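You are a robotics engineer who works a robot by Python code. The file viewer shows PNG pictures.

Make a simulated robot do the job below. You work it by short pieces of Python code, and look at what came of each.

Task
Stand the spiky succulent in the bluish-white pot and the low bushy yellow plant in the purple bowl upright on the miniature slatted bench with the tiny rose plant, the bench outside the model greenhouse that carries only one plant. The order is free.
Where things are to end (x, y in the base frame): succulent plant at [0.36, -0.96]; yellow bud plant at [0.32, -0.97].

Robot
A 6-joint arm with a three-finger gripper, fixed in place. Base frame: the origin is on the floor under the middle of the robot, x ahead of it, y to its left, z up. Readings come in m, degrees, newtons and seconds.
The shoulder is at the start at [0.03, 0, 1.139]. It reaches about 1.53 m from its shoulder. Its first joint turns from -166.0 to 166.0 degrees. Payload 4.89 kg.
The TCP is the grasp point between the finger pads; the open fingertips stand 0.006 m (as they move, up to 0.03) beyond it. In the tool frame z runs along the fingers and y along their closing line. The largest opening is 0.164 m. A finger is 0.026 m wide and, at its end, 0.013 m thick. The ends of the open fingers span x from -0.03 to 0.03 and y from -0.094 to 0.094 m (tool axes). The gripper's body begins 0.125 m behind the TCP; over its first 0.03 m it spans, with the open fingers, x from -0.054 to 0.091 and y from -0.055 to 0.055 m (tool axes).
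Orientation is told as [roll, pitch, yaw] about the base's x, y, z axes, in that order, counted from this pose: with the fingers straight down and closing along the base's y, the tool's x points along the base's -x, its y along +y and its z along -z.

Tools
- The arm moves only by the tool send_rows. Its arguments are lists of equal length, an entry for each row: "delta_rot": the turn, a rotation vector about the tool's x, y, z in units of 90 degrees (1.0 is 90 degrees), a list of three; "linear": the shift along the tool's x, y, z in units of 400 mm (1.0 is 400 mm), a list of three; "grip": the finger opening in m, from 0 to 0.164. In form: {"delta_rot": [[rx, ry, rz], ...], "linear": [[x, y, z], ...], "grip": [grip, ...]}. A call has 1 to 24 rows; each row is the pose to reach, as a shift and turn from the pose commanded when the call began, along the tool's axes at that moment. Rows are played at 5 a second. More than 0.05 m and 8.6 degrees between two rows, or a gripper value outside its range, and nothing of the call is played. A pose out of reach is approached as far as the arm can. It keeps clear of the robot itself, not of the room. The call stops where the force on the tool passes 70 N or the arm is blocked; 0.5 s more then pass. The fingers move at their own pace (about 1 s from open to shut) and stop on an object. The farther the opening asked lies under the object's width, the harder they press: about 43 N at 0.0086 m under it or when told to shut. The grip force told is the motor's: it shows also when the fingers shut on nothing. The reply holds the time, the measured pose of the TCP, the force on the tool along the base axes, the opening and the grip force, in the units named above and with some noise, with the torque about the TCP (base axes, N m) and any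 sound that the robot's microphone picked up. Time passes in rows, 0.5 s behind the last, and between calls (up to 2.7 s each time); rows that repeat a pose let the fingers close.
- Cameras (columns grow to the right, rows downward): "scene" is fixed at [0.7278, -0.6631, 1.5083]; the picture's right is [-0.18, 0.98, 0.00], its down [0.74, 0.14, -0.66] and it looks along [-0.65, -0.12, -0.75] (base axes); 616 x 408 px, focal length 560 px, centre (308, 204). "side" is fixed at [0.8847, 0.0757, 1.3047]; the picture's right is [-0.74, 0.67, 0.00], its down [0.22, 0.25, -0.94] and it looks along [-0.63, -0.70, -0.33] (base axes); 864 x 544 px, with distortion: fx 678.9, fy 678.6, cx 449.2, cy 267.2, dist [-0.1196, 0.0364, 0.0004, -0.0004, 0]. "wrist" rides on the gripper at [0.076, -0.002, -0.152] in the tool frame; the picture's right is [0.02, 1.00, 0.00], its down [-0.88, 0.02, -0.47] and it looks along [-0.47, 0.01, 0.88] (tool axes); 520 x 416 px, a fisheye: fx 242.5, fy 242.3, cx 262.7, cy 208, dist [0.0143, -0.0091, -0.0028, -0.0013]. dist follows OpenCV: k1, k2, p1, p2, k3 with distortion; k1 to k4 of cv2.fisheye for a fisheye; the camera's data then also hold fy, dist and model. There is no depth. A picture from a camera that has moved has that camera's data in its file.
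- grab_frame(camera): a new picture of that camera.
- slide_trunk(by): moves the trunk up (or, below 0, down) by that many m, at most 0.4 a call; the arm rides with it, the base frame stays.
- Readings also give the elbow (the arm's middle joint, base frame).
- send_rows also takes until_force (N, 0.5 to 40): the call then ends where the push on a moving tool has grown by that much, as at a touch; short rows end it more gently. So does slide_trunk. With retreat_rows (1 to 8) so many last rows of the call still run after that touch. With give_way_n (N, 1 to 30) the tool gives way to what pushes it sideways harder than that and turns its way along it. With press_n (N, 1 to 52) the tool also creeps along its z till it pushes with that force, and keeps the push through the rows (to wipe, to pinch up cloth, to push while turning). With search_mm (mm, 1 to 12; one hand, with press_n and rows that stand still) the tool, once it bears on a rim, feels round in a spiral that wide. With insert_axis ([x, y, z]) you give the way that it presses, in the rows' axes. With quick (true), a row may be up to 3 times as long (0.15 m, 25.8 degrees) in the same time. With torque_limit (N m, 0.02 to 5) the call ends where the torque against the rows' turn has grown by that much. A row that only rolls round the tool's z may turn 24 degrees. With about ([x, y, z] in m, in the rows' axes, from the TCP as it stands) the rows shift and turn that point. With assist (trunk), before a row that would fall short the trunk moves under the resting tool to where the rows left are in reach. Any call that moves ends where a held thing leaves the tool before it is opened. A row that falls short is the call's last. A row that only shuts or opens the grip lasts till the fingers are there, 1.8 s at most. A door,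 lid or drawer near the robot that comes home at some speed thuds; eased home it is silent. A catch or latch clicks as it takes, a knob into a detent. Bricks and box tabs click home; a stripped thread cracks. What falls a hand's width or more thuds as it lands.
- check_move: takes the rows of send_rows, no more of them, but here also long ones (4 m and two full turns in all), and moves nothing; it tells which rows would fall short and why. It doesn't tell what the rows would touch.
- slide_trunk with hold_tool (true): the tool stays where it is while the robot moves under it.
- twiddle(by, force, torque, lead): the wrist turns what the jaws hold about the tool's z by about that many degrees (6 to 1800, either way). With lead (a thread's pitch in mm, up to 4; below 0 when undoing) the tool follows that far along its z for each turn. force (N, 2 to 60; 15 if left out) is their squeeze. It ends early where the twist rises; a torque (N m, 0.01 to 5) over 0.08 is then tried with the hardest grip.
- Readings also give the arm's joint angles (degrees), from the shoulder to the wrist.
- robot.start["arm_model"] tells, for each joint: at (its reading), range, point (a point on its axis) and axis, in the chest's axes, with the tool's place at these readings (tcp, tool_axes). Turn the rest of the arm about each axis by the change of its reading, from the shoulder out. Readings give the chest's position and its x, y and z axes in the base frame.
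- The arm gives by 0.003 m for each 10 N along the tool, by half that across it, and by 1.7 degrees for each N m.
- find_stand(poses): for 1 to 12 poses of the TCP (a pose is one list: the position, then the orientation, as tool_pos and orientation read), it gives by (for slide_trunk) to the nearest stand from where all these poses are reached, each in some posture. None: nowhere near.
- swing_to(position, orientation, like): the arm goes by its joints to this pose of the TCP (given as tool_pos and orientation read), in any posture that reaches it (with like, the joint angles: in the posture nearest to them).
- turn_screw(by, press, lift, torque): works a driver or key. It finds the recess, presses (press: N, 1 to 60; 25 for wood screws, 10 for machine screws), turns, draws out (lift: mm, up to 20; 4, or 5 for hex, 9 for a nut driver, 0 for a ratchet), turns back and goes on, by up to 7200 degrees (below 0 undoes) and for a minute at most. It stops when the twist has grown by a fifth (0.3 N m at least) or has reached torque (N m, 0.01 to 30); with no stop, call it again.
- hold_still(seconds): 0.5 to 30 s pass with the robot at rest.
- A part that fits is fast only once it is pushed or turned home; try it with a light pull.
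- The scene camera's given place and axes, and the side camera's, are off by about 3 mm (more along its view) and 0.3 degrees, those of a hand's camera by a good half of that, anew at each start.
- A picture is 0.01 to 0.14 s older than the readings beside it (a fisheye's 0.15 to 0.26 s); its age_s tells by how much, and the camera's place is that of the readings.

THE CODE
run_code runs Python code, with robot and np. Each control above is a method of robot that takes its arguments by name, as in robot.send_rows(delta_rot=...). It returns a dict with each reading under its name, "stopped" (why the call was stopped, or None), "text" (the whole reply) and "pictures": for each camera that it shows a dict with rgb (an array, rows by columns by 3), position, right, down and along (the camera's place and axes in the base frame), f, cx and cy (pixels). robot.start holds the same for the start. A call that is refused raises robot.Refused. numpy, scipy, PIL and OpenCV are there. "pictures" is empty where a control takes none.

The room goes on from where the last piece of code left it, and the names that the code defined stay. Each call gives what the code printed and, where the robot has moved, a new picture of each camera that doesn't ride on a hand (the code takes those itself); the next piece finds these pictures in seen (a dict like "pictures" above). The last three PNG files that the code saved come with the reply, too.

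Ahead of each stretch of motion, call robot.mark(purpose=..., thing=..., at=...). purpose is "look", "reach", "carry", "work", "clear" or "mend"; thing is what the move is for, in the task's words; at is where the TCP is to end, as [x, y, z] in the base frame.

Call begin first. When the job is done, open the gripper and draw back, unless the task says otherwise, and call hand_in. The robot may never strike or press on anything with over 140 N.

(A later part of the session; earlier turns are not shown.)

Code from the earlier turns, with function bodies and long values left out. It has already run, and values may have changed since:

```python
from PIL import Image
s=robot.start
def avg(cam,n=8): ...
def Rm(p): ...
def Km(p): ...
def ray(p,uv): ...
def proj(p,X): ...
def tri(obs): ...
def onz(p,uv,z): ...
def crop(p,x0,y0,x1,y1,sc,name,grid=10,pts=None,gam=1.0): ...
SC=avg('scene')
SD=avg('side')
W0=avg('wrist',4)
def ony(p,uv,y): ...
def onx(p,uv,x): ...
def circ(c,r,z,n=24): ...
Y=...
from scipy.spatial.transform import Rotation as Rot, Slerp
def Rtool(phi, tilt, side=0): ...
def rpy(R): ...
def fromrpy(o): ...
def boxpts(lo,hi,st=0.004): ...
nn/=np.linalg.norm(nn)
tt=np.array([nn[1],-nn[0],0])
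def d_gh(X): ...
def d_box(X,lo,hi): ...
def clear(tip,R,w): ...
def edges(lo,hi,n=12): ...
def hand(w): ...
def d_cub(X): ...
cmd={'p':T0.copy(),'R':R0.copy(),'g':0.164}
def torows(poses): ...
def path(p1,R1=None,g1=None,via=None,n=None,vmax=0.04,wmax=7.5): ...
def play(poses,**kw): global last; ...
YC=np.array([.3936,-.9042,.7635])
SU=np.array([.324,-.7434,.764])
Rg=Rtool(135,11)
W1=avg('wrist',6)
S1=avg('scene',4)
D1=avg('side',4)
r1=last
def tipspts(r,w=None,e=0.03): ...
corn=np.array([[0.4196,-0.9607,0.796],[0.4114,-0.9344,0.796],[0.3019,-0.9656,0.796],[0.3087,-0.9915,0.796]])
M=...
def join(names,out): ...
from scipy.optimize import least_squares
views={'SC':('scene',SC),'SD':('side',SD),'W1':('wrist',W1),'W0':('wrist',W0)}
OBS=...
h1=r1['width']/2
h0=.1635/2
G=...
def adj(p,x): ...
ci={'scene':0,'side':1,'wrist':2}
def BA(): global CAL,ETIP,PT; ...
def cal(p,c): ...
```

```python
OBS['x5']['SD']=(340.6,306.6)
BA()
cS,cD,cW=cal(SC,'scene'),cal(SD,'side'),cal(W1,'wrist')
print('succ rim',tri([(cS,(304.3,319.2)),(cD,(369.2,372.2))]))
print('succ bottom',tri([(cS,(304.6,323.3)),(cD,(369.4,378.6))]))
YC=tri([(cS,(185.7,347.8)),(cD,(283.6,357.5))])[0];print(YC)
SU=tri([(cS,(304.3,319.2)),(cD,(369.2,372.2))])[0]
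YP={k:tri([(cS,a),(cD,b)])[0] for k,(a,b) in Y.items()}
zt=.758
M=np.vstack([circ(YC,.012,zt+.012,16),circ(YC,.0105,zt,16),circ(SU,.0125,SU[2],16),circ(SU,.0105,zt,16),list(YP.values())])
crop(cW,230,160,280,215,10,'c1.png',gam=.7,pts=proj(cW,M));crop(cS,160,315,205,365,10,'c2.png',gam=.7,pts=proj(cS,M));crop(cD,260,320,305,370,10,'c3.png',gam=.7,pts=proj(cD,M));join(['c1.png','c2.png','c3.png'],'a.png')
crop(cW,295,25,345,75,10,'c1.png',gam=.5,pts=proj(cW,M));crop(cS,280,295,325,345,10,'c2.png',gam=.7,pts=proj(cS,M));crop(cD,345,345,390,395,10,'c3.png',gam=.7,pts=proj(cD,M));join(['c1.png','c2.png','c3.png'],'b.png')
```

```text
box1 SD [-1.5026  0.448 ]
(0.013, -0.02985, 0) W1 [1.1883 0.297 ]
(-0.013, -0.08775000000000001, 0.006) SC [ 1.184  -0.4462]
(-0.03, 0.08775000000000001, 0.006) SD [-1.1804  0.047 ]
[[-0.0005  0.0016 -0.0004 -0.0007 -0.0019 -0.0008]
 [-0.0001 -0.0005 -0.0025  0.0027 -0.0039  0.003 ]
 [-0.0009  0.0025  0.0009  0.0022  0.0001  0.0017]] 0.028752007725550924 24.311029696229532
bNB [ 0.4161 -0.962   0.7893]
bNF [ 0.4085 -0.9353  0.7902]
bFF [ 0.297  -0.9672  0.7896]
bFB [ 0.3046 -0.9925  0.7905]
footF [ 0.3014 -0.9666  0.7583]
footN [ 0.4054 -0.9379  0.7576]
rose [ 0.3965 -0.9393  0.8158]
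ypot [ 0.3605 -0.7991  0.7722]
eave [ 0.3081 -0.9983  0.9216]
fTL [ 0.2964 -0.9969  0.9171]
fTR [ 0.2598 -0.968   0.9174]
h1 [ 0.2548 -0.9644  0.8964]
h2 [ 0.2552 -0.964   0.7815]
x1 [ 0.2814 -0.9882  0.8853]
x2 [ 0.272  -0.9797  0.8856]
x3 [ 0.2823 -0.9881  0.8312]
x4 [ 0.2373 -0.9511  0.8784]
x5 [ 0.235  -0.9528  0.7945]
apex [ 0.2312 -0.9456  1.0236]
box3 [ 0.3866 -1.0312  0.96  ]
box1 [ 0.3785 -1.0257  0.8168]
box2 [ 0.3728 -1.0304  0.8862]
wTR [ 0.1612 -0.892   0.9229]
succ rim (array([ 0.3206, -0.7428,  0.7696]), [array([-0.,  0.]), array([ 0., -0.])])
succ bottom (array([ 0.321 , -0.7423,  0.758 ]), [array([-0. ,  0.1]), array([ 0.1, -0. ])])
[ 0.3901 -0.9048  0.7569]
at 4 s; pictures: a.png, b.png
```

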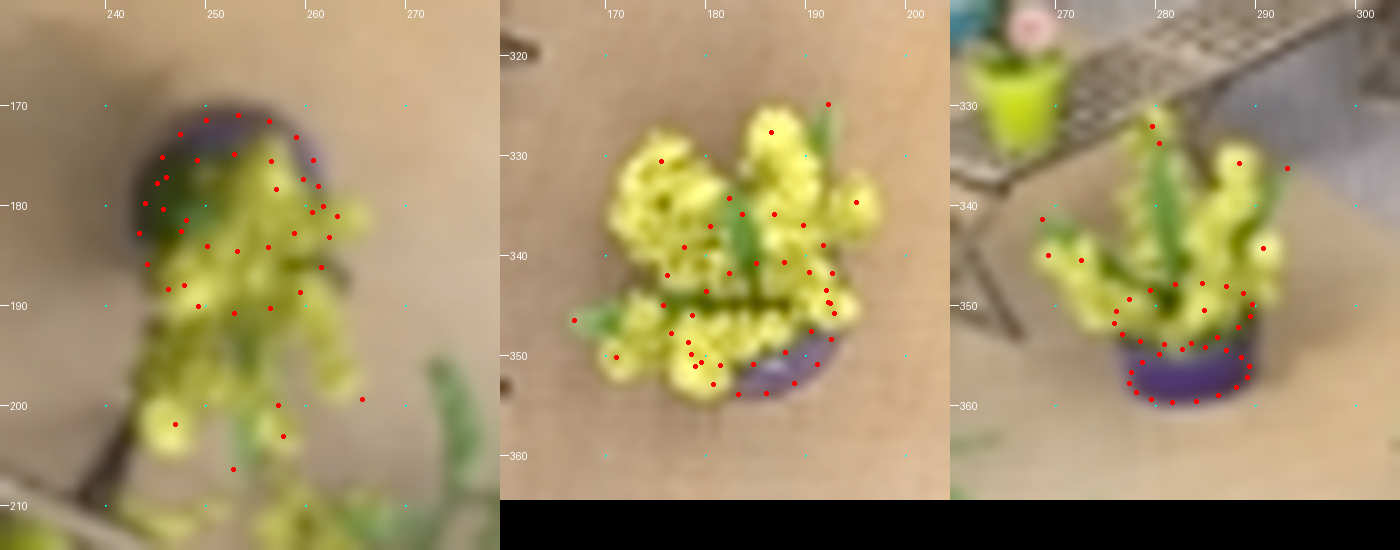

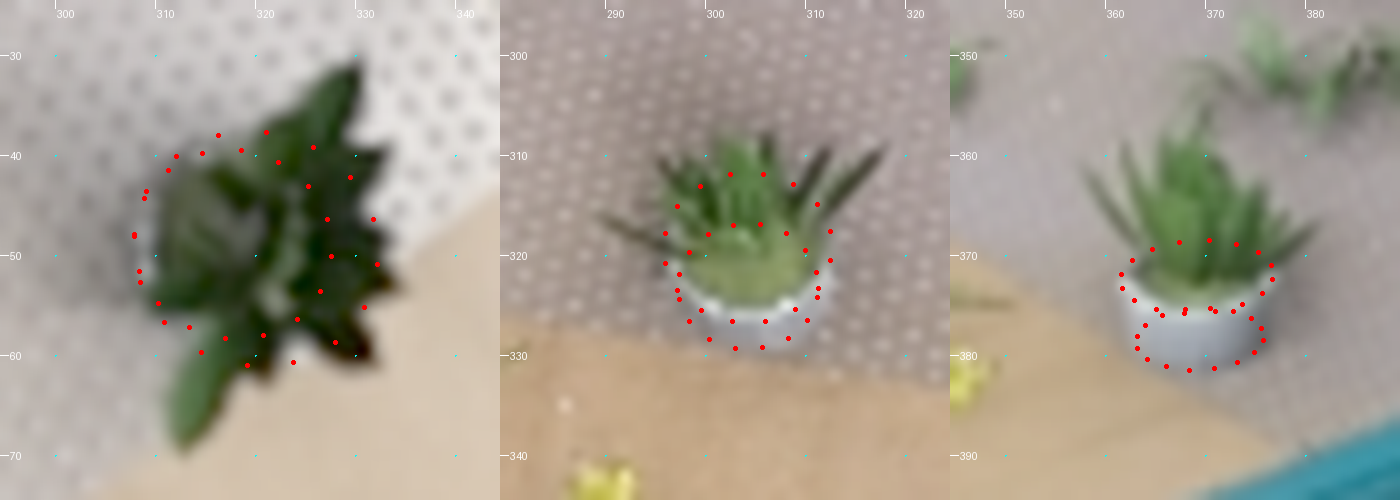

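```python
zt=.7577
YC=np.array([.3893,-.9047,zt])
BC=np.mean([PT[k] for k in('bNB','bNF','bFF','bFB')],0); ba=PT['bNB']+PT['bNF']-PT['bFF']-PT['bFB'];ba[2]=0;ba/=np.linalg.norm(ba);bn=np.array([-ba[1],ba[0],0]);print(BC,ba)
E=0.0295
tipY=YC+0.002*Rg[:,1]+[0,0,0.0013+0.03*np.sin(np.radians(11))]
TG=tipY-E*Rg[:,2]; print(TG)
off=np.array(last['tool_pos'])-cmd['p']
robot.mark(purpose='reach',thing='yellow plant in the purple bowl',at=TG.tolist())
pre=TG-0.056*Rg[:,2]
play(path(pre-off,Rg,0.044,via=[pre-0.022*Rg[:,2]],vmax=0.02))
W2=avg('wrist',6); S2=avg('scene',4); D2=avg('side',4); r2=last
cW=cal(W2,'wrist')
fp=tipspts({'tool_pos':TG,'orientation':rpy(Rg)},0.044,E)
M=np.vstack([circ(YC,.012,zt+.012,16),circ(YC,.0105,zt,16),fp,tipspts(r2,e=E),[PT[k] for k in('bNB','bNF','bFF','bFB','rose','ypot')]])
crop(cW,170,90,330,230,7,'a.png',gam=.7,pts=proj(cW,M))
crop(cS,130,300,250,390,8,'b.png',gam=.7,pts=proj(cS,fp))
```

```text
[ 0.3566 -0.9643  0.7899] [0.963  0.2697 0.    ]
[ 0.3867 -0.8993  0.7937]
time: 5.6
tool_pos: [0.3804, -0.8892, 0.8493]
orientation: [-0.3, -11.1, -44.8]
wrist_force: [-0.2, 0.3, 0.5]
torque: [-0.01, 0.05, 0.02]
width: 0.0436
finger_force: 0.0
joint angles: [69.9, 47.0, 0.0, 137.4, 4.5, 79.9, -25.5]
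elbow: [0.179, -0.4083, 1.5437]
joints allow a turn about the tool's z of: [190.0, -140.0]
trunk travel left (down, up): [-0.186, 0.204]
chest position: [0.0016, -0.0003, 1.1403]
chest axes: [[1.0, 0.0, 0.0], [0.0, 1.0, -0.0001], [0.0, 0.0001, 1.0]]
cmd [ 0.3796 -0.8901  0.8492] [  0. -11. -45.]
at 6 s; pictures: scene, side, a.png, b.png
```

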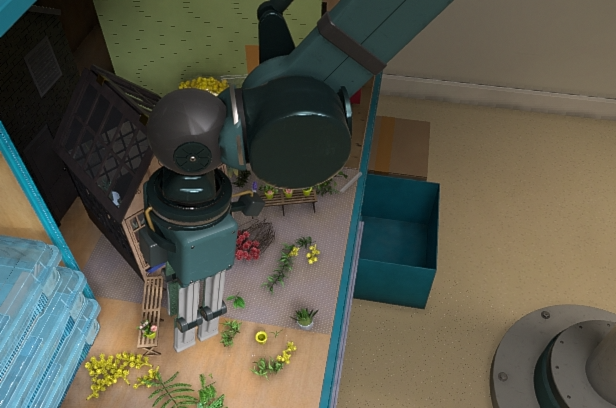

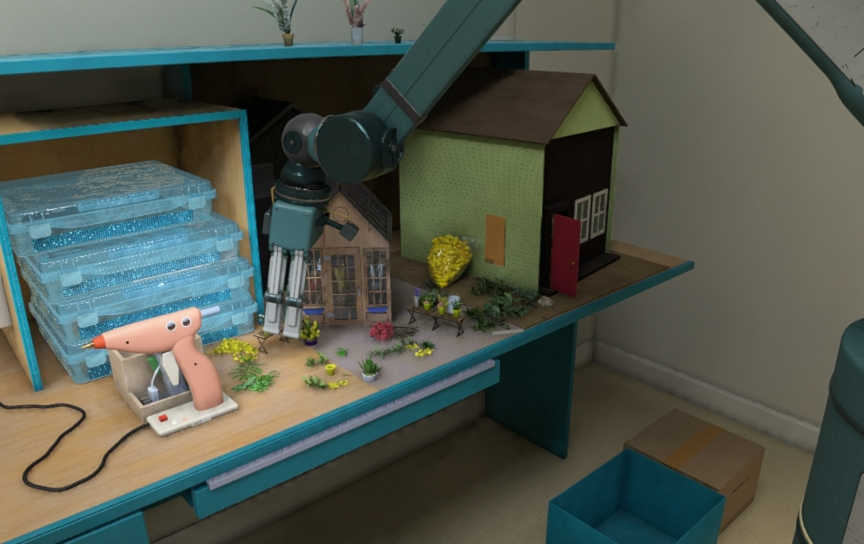

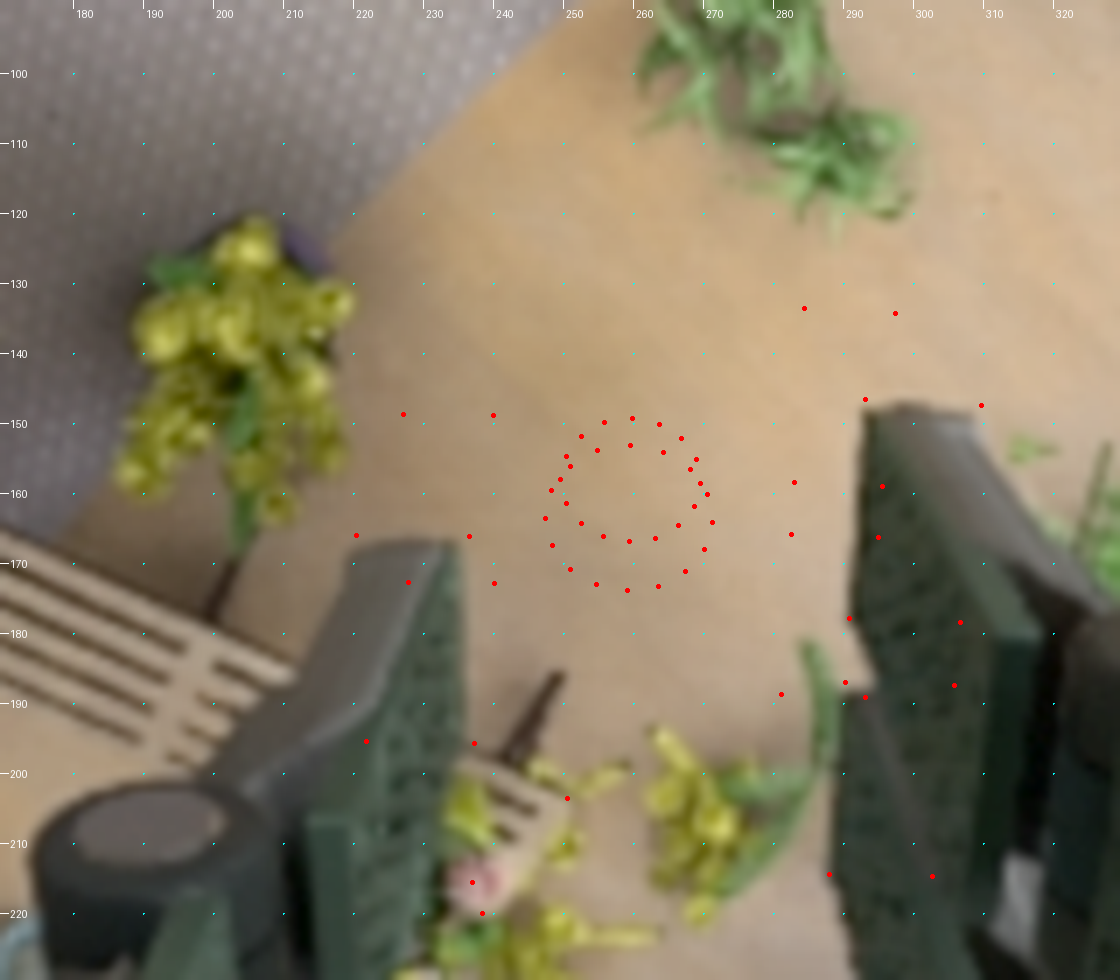

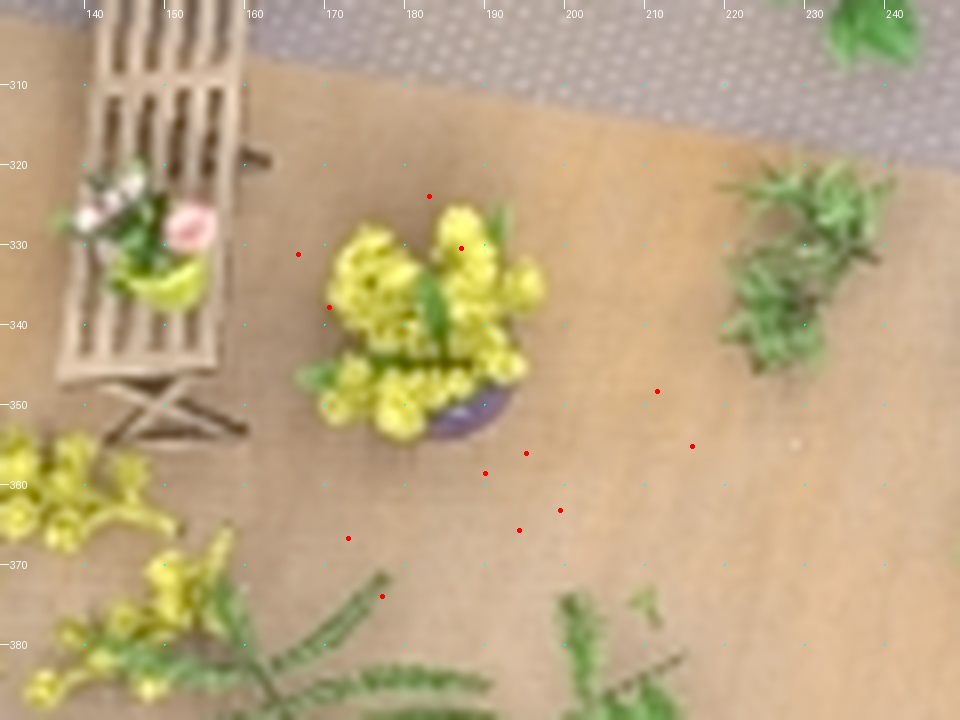

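```python
cD2,cS2=cal(D2,'side'),cal(S2,'scene')
crop(cD2,285,305,345,360,16,'b.png',gam=.8)
crop(cW,170,100,240,180,12,'a.png',gam=.6)
crop(cS2,130,265,240,365,9,'c.png',gam=.7)
```

```text
at 6 s; pictures: b.png, a.png, c.png
```

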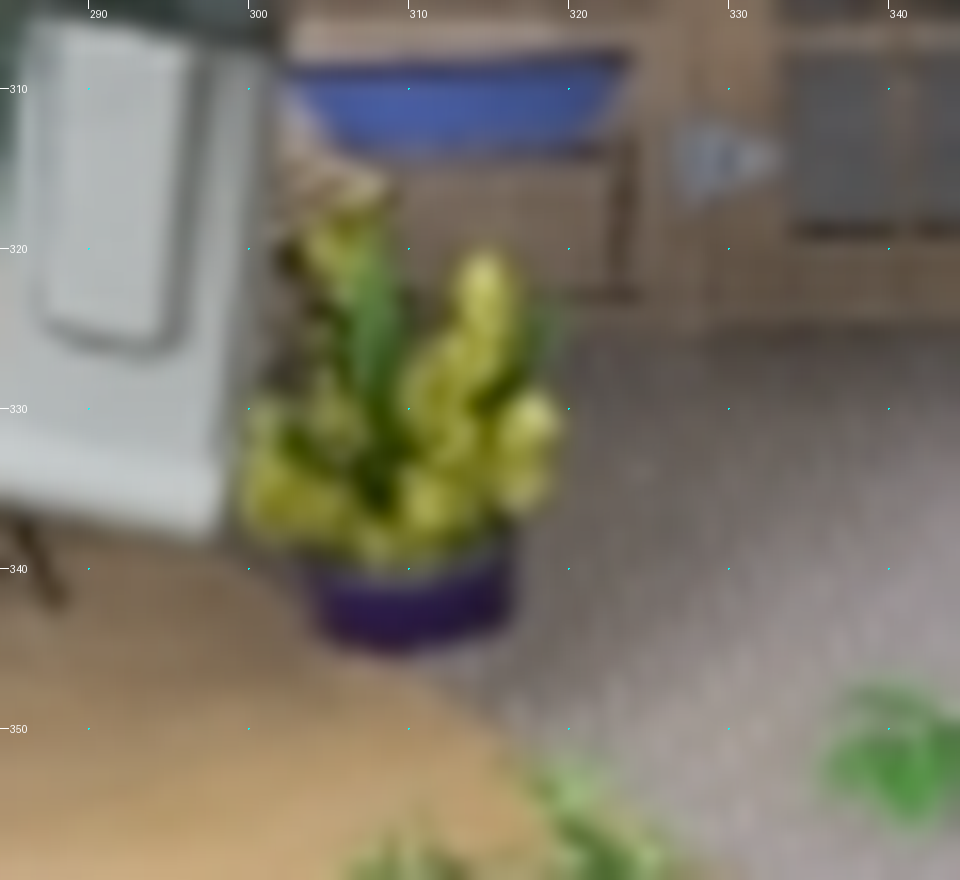

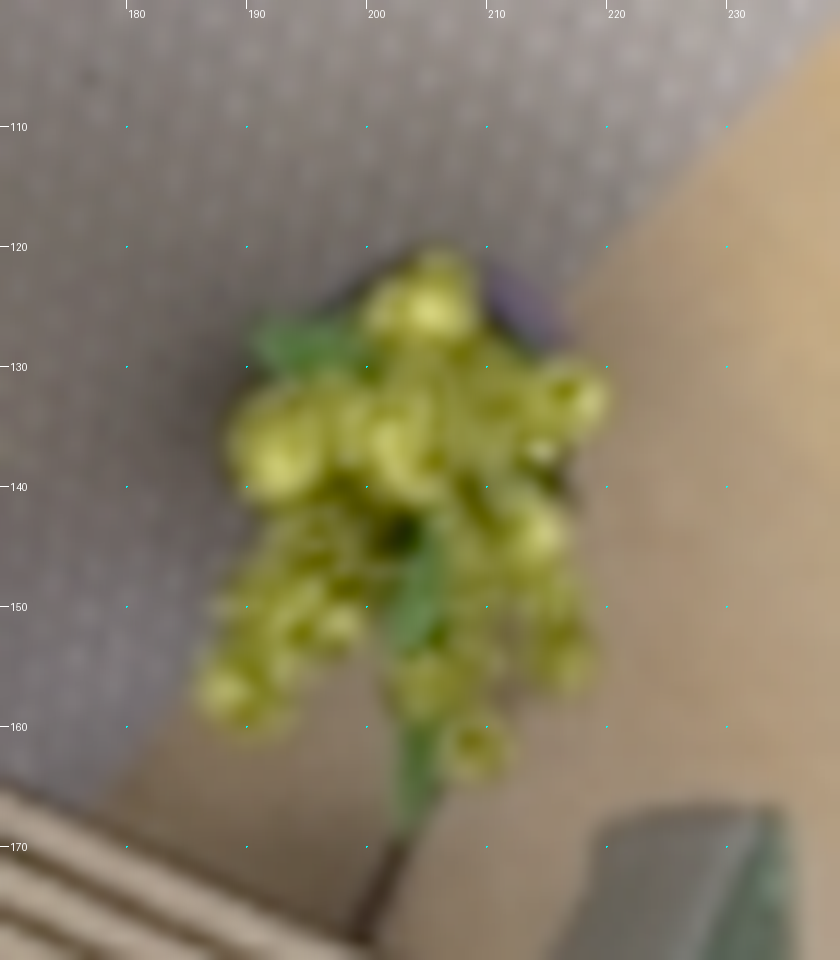

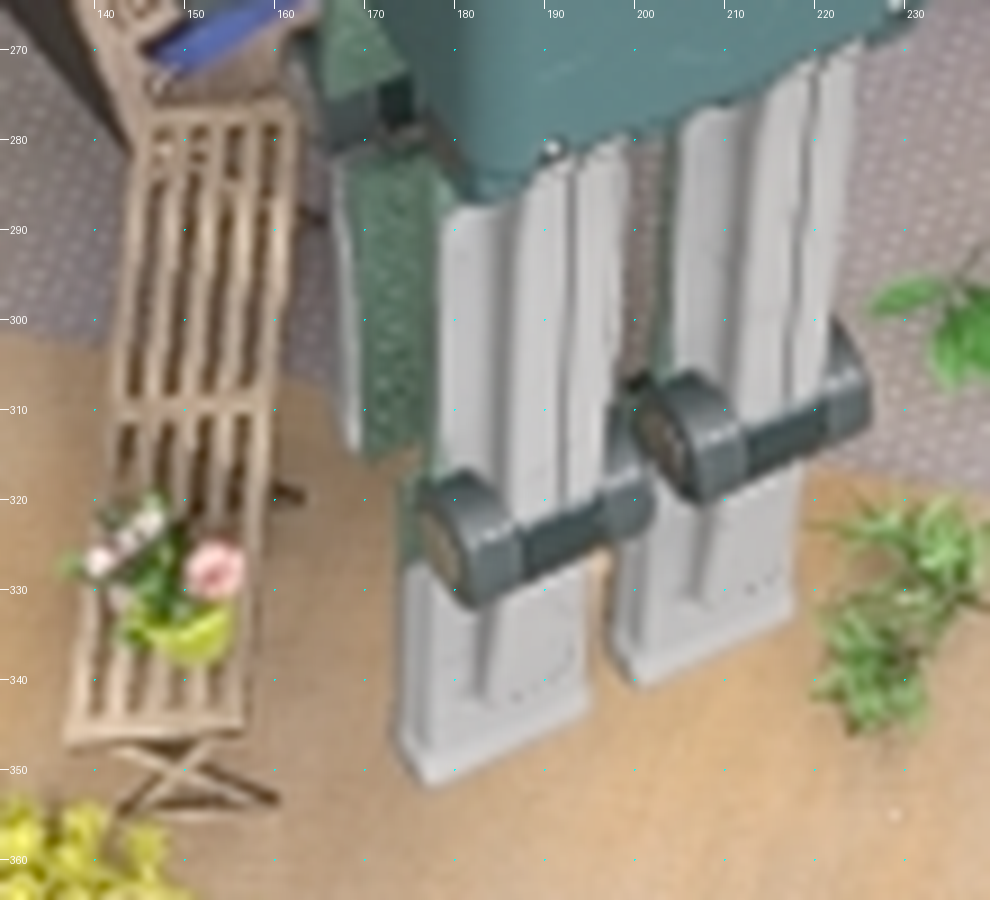

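```python
cW1=cal(W1,'wrist')
Y2={'tipA':((192.7,137.3),(314.8,322.2)),'tipB':((205.3,125.5),(317.8,330.6)),'tall':((189.2,157.3),(306,319)),'budF':((217.5,132.8),(311.3,336.3))}
ds=[]
for k,(a,b) in Y2.items():
    X,e=tri([(cW,a),(cD2,b)]);print(k,X,X-YP[k],e);ds.append(X-YP[k])
print(onz(cD2,(310.1,342.7),zt),onz(cD,(283.6,357.5),zt))
# rigid shift + yaw from all five views
FE={'tipA':{'S':(186.8,327.5),'D':(288.2,336),'W1':(248.5,188.5),'W2':(192.7,137.3),'D2':(314.8,322.2)},
'tipB':{'S':(195,335),'D':(291,344.3),'W1':(257,177.5),'W2':(205.3,125.5),'D2':(317.8,330.6)},
'tall':{'S':(175.5,331),'D':(280,332),'W1':(246.2,202),'W2':(189.2,157.3)},
'budF':{'S':(192.7,345),'D':(285,350.5),'W1':(264,181.3),'W2':(217.5,132.8),'D2':(311.3,336.3)},
'budL':{'S':(171,350.5),'D':(269.5,345),'W1':(257.3,203),'W2':(209.3,162)},
'budC':{'S':(179.5,351.3),'W1':(263,197),'W2':(216.5,154.5)},
'leafL':{'S':(167,346.5),'D':(268.7,341.5),'W2':(203.5,168.5)},
'leafR':{'S':(192.3,325),'D':(293.3,336.3),'W2':(190.5,128)},
'leafC':{'S':(182.7,334),'D':(280.2,334),'W2':(203.5,153.5)}}
VV={'S':cS,'D':cD,'W1':cW1,'W2':cW,'D2':cD2}
def rs(x):
    r=[]
    for (k,o),L in zip(FE.items(),x[4:].reshape(-1,3)):
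        for v,uv in o.items():
            X=YC+L if not v.endswith('2') else YC+x[:3]+Rot.from_euler('z',x[3]).apply(L)
            r+=list(proj(VV[v],X)[0]-uv)
    return r
o=least_squares(rs,np.r_[np.mean(ds,0),0,np.ravel([YP[k]-YC for k in FE])],x_scale=.001,loss='soft_l1')
print(o.x[:3],np.degrees(o.x[3]),np.round(o.fun,1))
YC2=YC+o.x[:3]; YL={k:Rot.from_euler('z',o.x[3]).apply(L) for k,L in zip(FE,o.x[4:].reshape(-1,3))}
print(YC2,(YC2-BC)@ba,(YC2-BC)@bn)
for k,L in YL.items(): print(k,L,Rg.T@L)
GC=np.array([.2300,-.9460,0])
for k in('eave','fTL','h1','h2','x1','wTR','apex'): print(k,(PT[k]-GC)@nn,(PT[k]-GC)@tt,PT[k][2])
def d_gh(X):
    z=X[:,2];n=(X-GC)@nn; t=np.abs((X-GC)@tt)
    def d2(a,b): return np.where((a>0)&(b>0),np.hypot(a,b),np.maximum(a,b))
    roof=((z-1.025)+t*1.08)/np.hypot(1,1.08)
    return np.minimum(d2(n-.001,np.maximum(roof,t-.089)),d2(n-.007,np.maximum.reduce([roof,-roof-.006,t-.095])))
def d_cub(X): return np.minimum.reduce([d_box(X,(.348,-1.4,.75),(.8,-1.055,1.18)),d_box(X,(.371,-1.4,.75),(.8,-1.024,.97)),d_box(X,(.405,-1.4,.75),(.8,-1.024,1.05)),d_box(X,(-.7,-1.4,1.255),(1,-.96,1.29))])
def d_bench(X):
    L=np.c_[(X-BC)@ba,(X-BC)@bn,X[:,2]]
    return np.minimum(d_box(L,(-.058,-.014,.75),(.058,.014,.79)),d_box(L,(.033,-.012,.79),(.055,.018,.83)))
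def clear(tip,R,w,bench=False):
    T=tip-0.03*R[:,2]; o={}
    for k,Pp in hand(w).items():
        X=T+Pp@R.T; o[k]=(round(d_gh(X).min()*1000),round((d_bench if bench else d_cub)(X).min()*1000))
    return o
for phi in(120,125,130,135,140):
    R=Rtool(phi,11); print(phi,clear(YC2+.002*R[:,1]+[0,0,.007],R,.044,True),clear(YC2+.002*R[:,1]+[0,0,.007],R,.026,True)['two'])
```

```text
tipA [ 0.3192 -0.9125  0.802 ] [-0.0599 -0.0121  0.0048] [array([-0.1, -1.6]), array([-0.7, -0.2])]
tipB [ 0.3208 -0.9022  0.7895] [-0.0611 -0.0134  0.0035] [array([-0.2, -2.1]), array([-1. , -0.3])]
tall [ 0.3282 -0.9272  0.806 ] [-0.061  -0.0154  0.0026] [array([-0.1, -1.4]), array([-0.6, -0.3])]
budF [ 0.3342 -0.9031  0.782 ] [-0.0594 -0.013   0.0046] [array([-0.2, -1.8]), array([-0.9, -0.3])]
[ 0.324  -0.9242  0.7577] [ 0.3906 -0.9035  0.7577]
[-0.0598 -0.0145  0.0042] -1.8669973310697359 [ 0.2  0.5  0.2 -0.2  0.2 -0.4 -0.4 -0.  -1.4 -0.3  0.2 -0.4  0.1  0.4
 -0.3  0.3  0.1 -0.4 -1.9 -0.2 -0.3 -0.5 -0.3  0.1  0.1  0.   0.1 -0.2
  0.2  0.2 -0.2  0.   0.1  0.  -0.2 -0.6 -1.5 -0.4  0.1 -0.4  0.1  0.4
  0.  -0.4  0.1  0.6 -0.4 -0.2  0.2 -0.1  0.1 -0.1 -0.   0.2 -0.2 -0.4
 -0.  -0.3 -0.3 -0.2 -0.1 -0.1  0.2 -0.2 -0.   0.5  0.2 -0.3 -0.1 -0.1]
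[ 0.3295 -0.9192  0.7619] -0.013901384902513733 0.05068821502771022
tipA [-0.0097  0.0054  0.04  ] [ 0.0028 -0.003  -0.0413]
tipB [-0.0075  0.016   0.0275] [ 0.011   0.006  -0.0301]
tall [-0.0007 -0.008   0.0454] [-0.0138 -0.0062 -0.0436]
budF [0.0054 0.0151 0.0202] [ 0.0029  0.0145 -0.0212]
budL [ 0.0195 -0.0113  0.0252] [-0.0262  0.0058 -0.0206]
budC [ 0.0189 -0.0002  0.0245] [-0.0179  0.0132 -0.0214]
leafL [ 0.0181 -0.0167  0.031 ] [-0.03    0.001  -0.0258]
leafR [-0.016   0.0106  0.039 ] [ 0.011  -0.0038 -0.0419]
leafC [0.0054 0.0052 0.0489] [-0.0095  0.0075 -0.048 ]
eave 0.006750149368130214 0.09373340593711628 0.9216153521281666
fTL 0.0006582195451423048 0.083668057352716 0.9171486816125507
h1 0.0007135350692171457 0.030899612844319264 0.896392368564519
h2 0.0012896736990718996 0.030970420237595265 0.7815220270866035
x1 -0.0016735829498750103 0.06644725527160583 0.8852712094505474
wTR 0.00027916629392822856 -0.08744500996753791 0.9229428784769614
apex 0.0010638509505801973 0.0006894879921233701 1.0236059233962795
120 {'thumb': (38, 16), 'two': (93, 14), 'body': (27, 103), 'wrist': (43, 188)} (84, 12)
125 {'thumb': (37, 14), 'two': (96, 17), 'body': (25, 104), 'wrist': (42, 189)} (87, 14)
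130 {'thumb': (37, 11), 'two': (99, 20), 'body': (23, 105), 'wrist': (40, 190)} (90, 16)
135 {'thumb': (36, 9), 'two': (102, 23), 'body': (22, 106), 'wrist': (37, 191)} (93, 18)
140 {'thumb': (35, 8), 'two': (103, 26), 'body': (22, 107), 'wrist': (34, 191)} (94, 21)
at 6 s; pictures: none, as the robot has not moved
```

```python
W3=avg('wrist',6); D3=avg('side',6)
print(W2['age_s'],D2['age_s'],W3['age_s'],D3['age_s'],W3['position'],W2['position'])
cW3,cD3=cal(W3,'wrist'),cal(D3,'side')
crop(cD2,290,310,330,355,14,'c1.png',gam=.8);crop(cD3,290,310,330,355,14,'c2.png',gam=.8);join(['c1.png','c2.png'],'b.png')
crop(cW,170,105,230,180,10,'c1.png',gam=.6);crop(cW3,170,105,230,180,10,'c2.png',gam=.6);join(['c1.png','c2.png'],'a.png')
```

```text
0.222 0.137 0.222 0.137 [ 0.3057 -0.8159  0.9838] [ 0.3057 -0.8159  0.9838]
at 6 s; pictures: b.png, a.png
```

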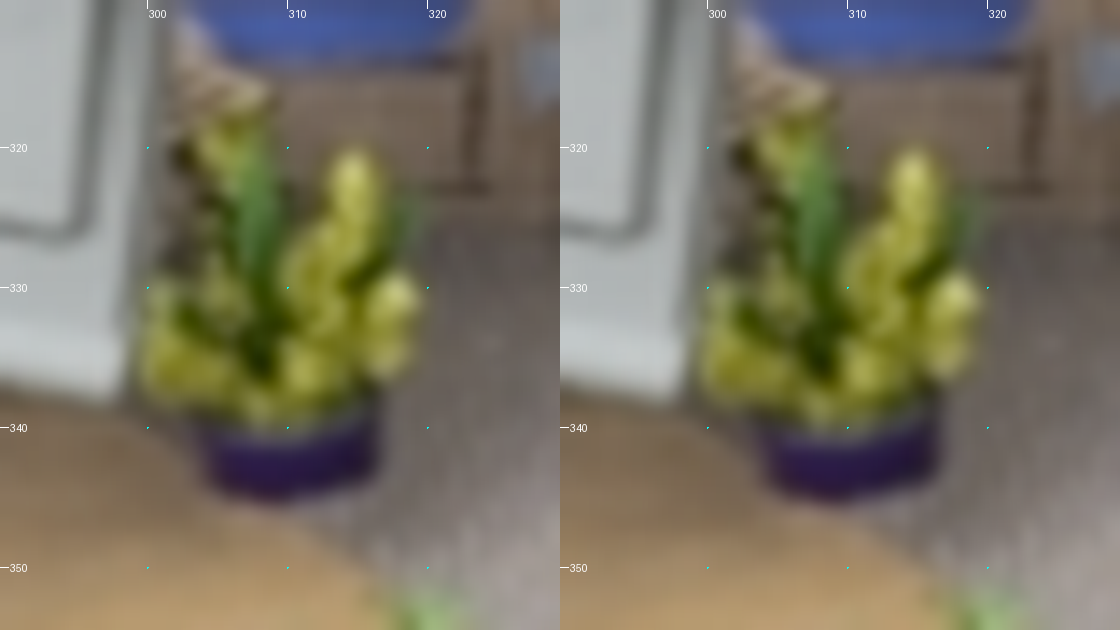

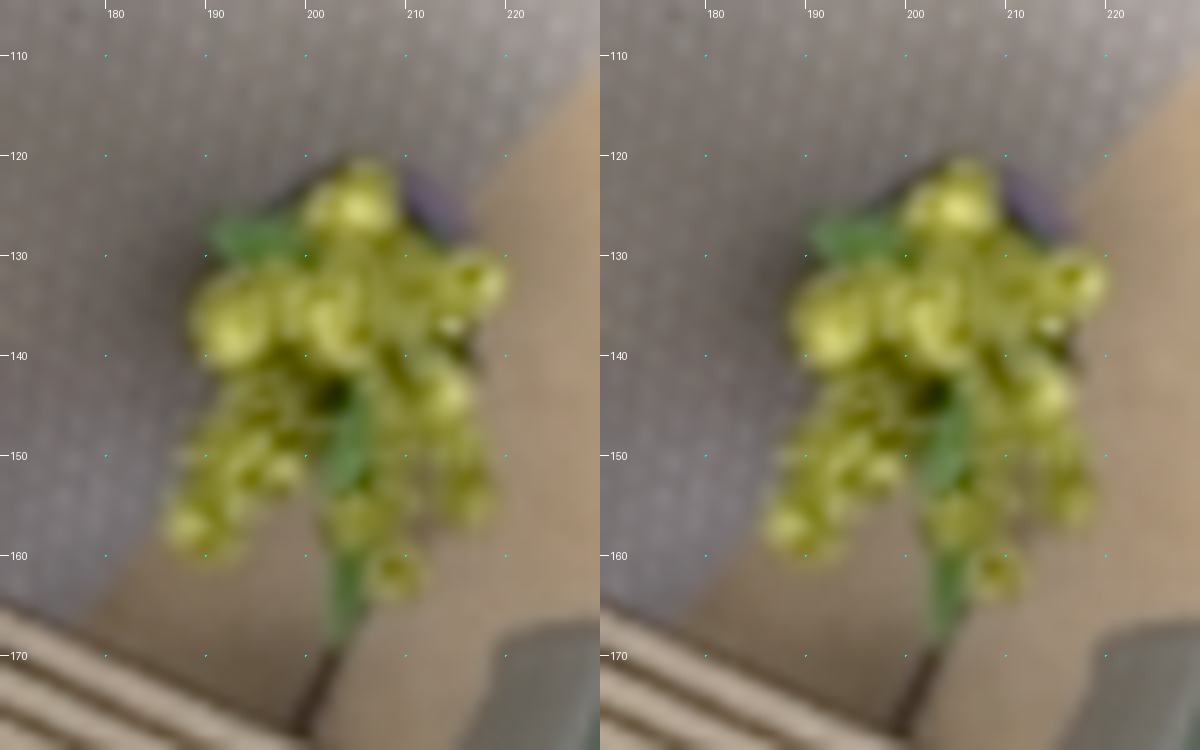

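```python
M=np.array([PT[k] for k in PT])
crop(cW3,0,0,360,280,3,'b.png',gam=.6,grid=20,pts=proj(cW3,M))
YC2=np.array([.3280,-.9205,zt+.0005])
tipY=YC2+0.002*Rg[:,1]+[0,0,0.0013+0.03*np.sin(np.radians(11))]
TG=tipY-E*Rg[:,2]; print(TG)
robot.mark(purpose='reach',thing='yellow plant in the purple bowl',at=TG.tolist())
pre=TG-0.060*Rg[:,2]
play(path(pre,Rg,0.044,via=[(pre+cmd['p'])/2+[0,0,.012]],vmax=0.018))
W4=avg('wrist',6); S4=avg('scene',4); D4=avg('side',4); r4=last
cW4,cS4,cD4=cal(W4,'wrist'),cal(S4,'scene'),cal(D4,'side')
M=np.vstack([circ(YC2,.012,zt+.012,16),[YC2+L for L in YL.values()],tipspts(r4,e=E),[PT[k] for k in PT]])
crop(cW4,150,90,330,230,7,'a.png',gam=.6,pts=proj(cW4,M))
```

```text
[ 0.3254 -0.9151  0.7942]
time: 6.9
tool_pos: [0.3172, -0.9074, 0.8531]
orientation: [0.0, -11.2, -44.7]
wrist_force: [-0.2, 0.2, 0.1]
torque: [0.04, -0.03, 0.0]
width: 0.0436
finger_force: 0.1
joint angles: [74.1, 46.6, 0.0, 137.5, 5.5, 80.2, -29.8]
elbow: [0.1494, -0.4136, 1.5482]
joints allow a turn about the tool's z of: [200.0, -140.0]
trunk travel left (down, up): [-0.186, 0.204]
chest position: [0.0017, -0.0004, 1.1402]
chest axes: [[1.0, 0.0001, -0.0001], [-0.0001, 1.0, 0.0], [0.0001, 0.0, 1.0]]
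cmd [ 0.3173 -0.907   0.8531] [  0. -11. -45.]
at 7 s; pictures: scene, side, b.png, a.png
```

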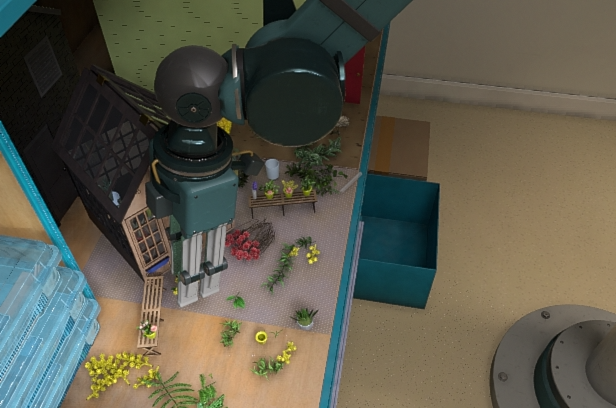

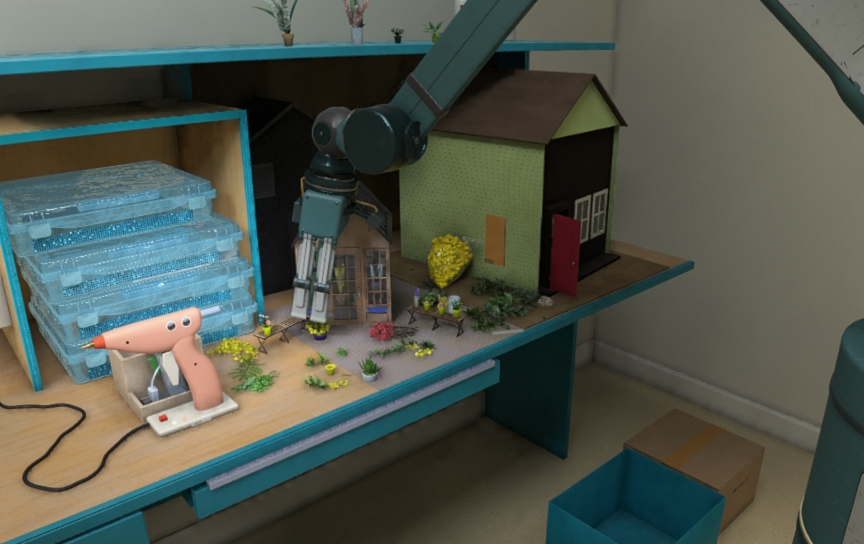

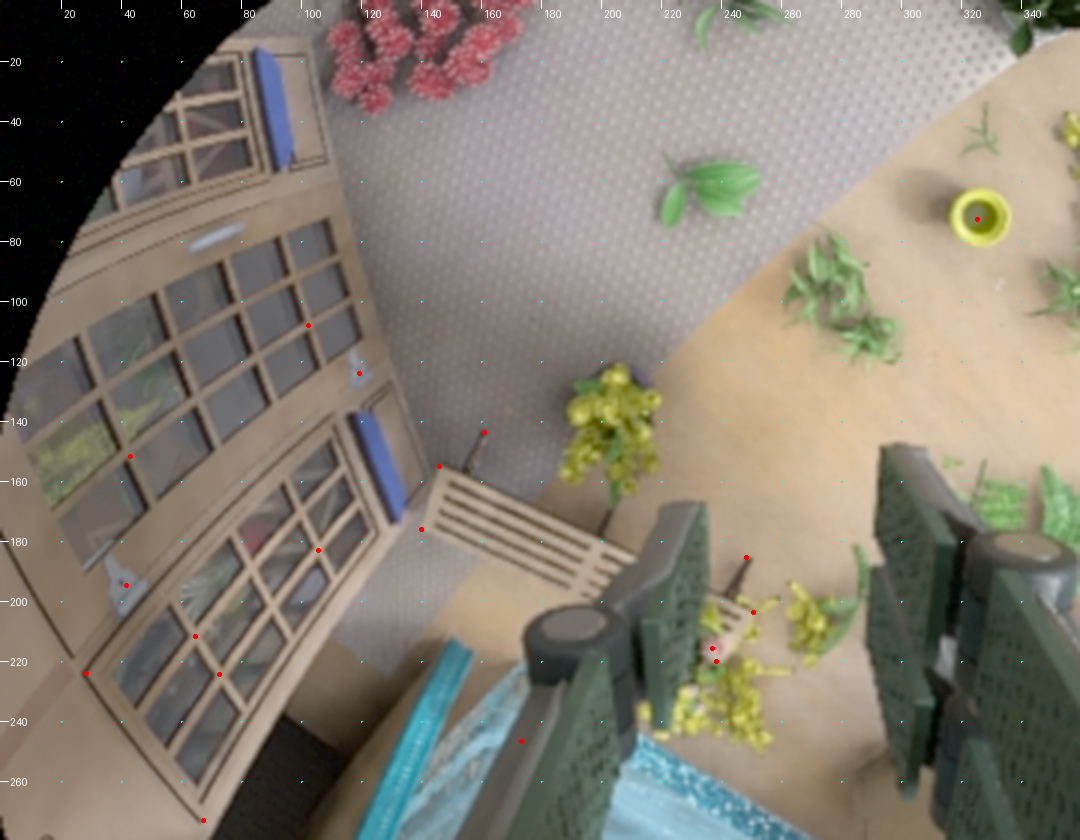

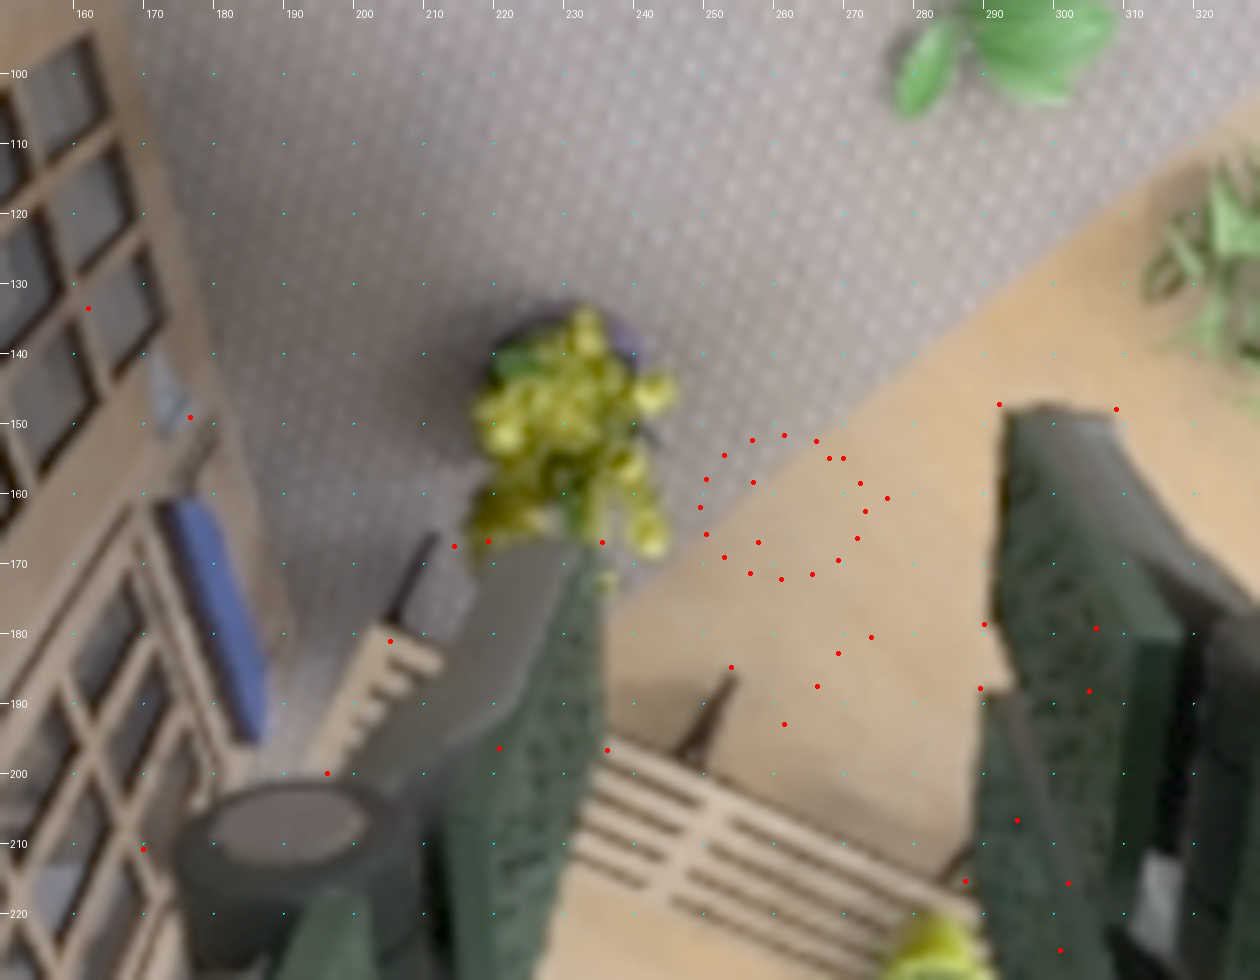

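```python
print(W4['age_s'],D4['age_s'],seen['side']['age_s'])
D5=avg('side',6);W5=avg('wrist',6);cD5,cW5=cal(D5,'side'),cal(W5,'wrist')
crop(cD4,300,310,340,350,15,'c1.png',gam=.7);crop(cD5,300,310,340,350,15,'c2.png',gam=.7);join(['c1.png','c2.png'],'b.png')
crop(cW4,200,120,260,190,10,'c1.png',gam=.6);crop(cW5,200,120,260,190,10,'c2.png',gam=.6);join(['c1.png','c2.png'],'a.png')
crop(cW5,40,30,420,350,3,'c.png',gam=.6,grid=20,pts=proj(cW5,np.array(list(PT.values()))))
```

```text
0.224 0.139 0.139
at 7 s; pictures: b.png, a.png, c.png
```

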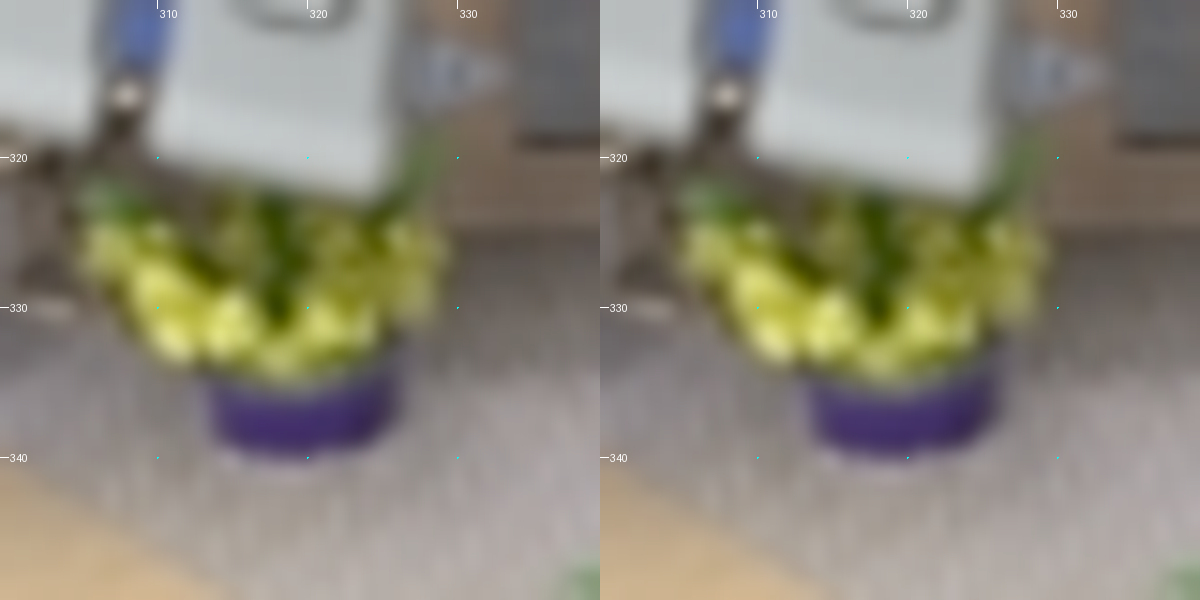

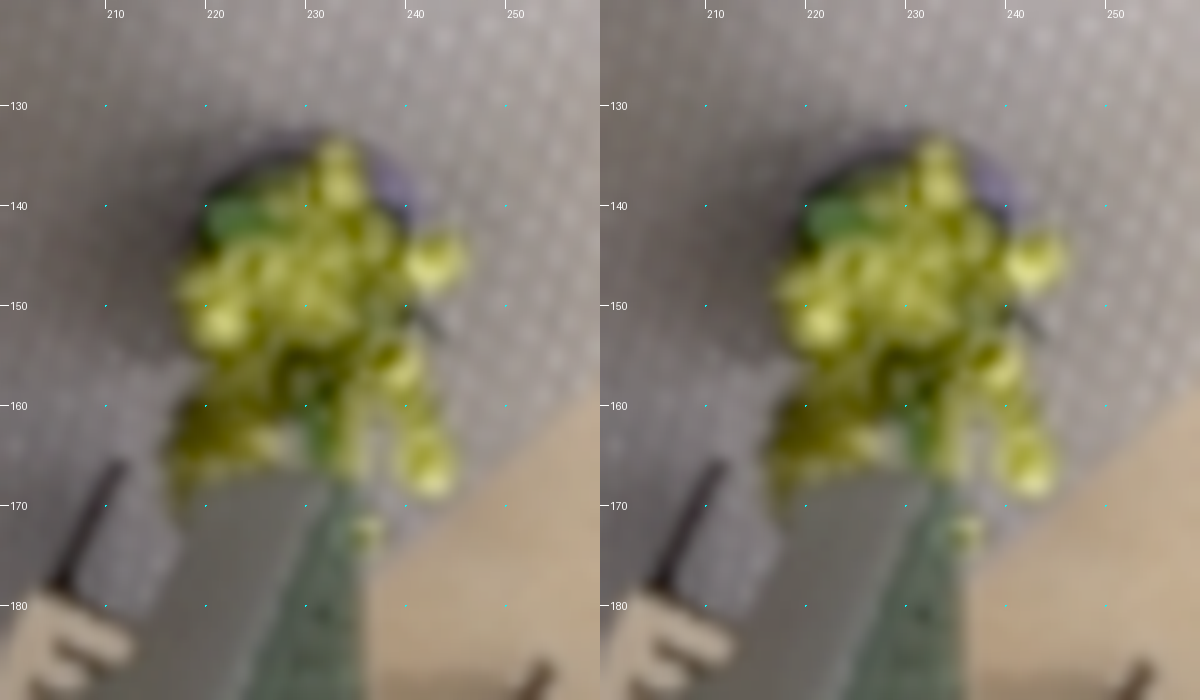

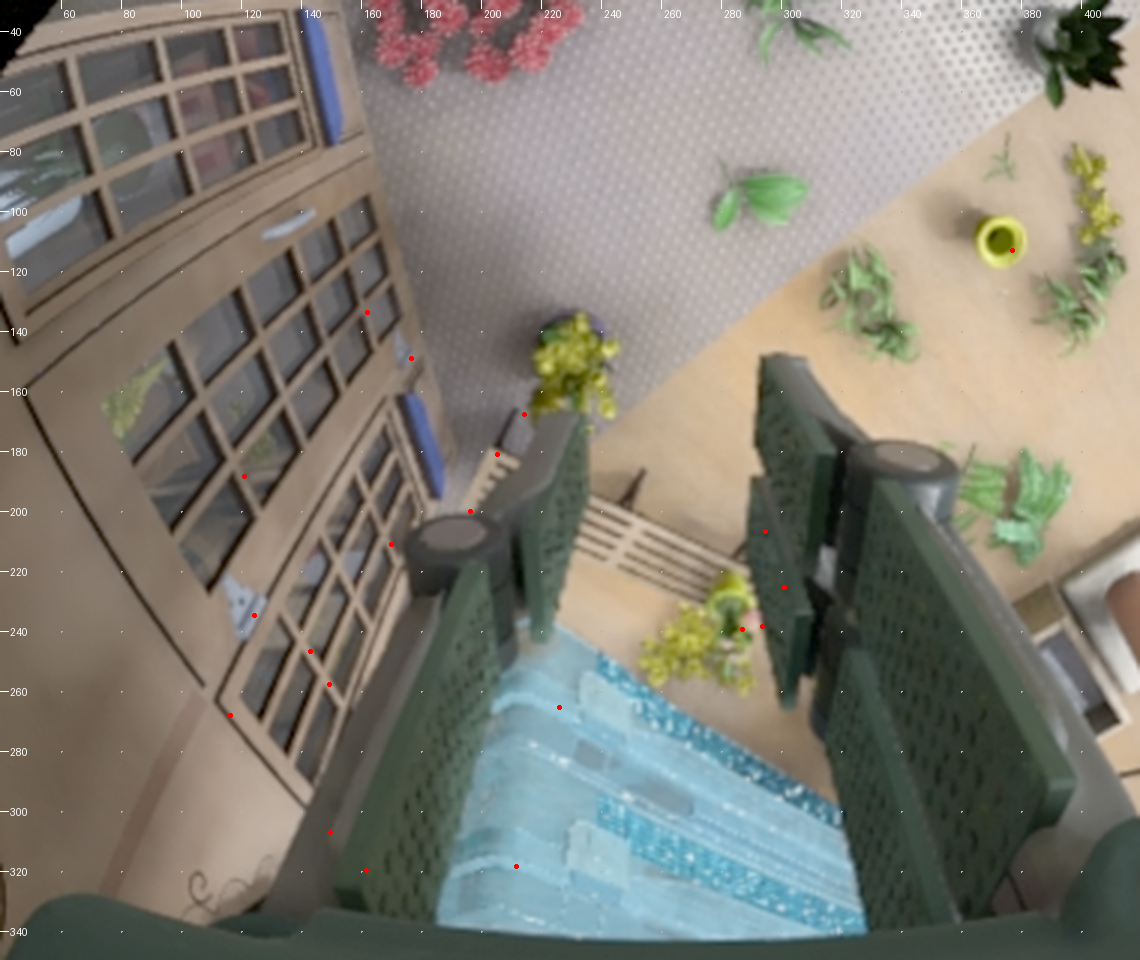

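```python
r5=robot.hold_still(seconds=1.0);print(r5['text'])
D5=avg('side',6);W5=avg('wrist',6);S5=avg('scene',6);cD5,cW5,cS5=cal(D5,'side'),cal(W5,'wrist'),cal(S5,'scene')
M=np.vstack([tipspts(r5,e=E),list(PT.values())])
crop(cS5,165,255,230,320,10,'c1.png',gam=.7,pts=proj(cS5,M));crop(cD5,280,290,340,350,11,'c2.png',gam=.7,pts=proj(cD5,tipspts(r5,e=E)));join(['c1.png','c2.png'],'b.png')
crop(cW5,100,110,310,280,6,'a.png',gam=.6,pts=proj(cW5,M))
crop(cW5,340,15,430,135,8,'c.png',gam=.5,pts=proj(cW5,M))
```

```text
time: 7.9
tool_pos: [0.3177, -0.9072, 0.8534]
orientation: [-0.3, -11.1, -44.7]
wrist_force: [0.3, -0.1, 1.3]
mean force: [-0.04, -0.19, 0.25]
torque: [-0.02, 0.01, 0.0]
width: 0.0436
finger_force: 0.0
joint angles: [74.0, 46.5, 0.0, 137.4, 5.2, 80.2, -29.7]
elbow: [0.1494, -0.4136, 1.5482]
trunk travel left (down, up): [-0.186, 0.204]
chest position: [0.0016, -0.0004, 1.1403]
chest axes: [[1.0, 0.0, 0.0], [0.0, 1.0, 0.0], [0.0, 0.0, 1.0]]
at 8 s; pictures: scene, side, b.png, a.png, c.png
```

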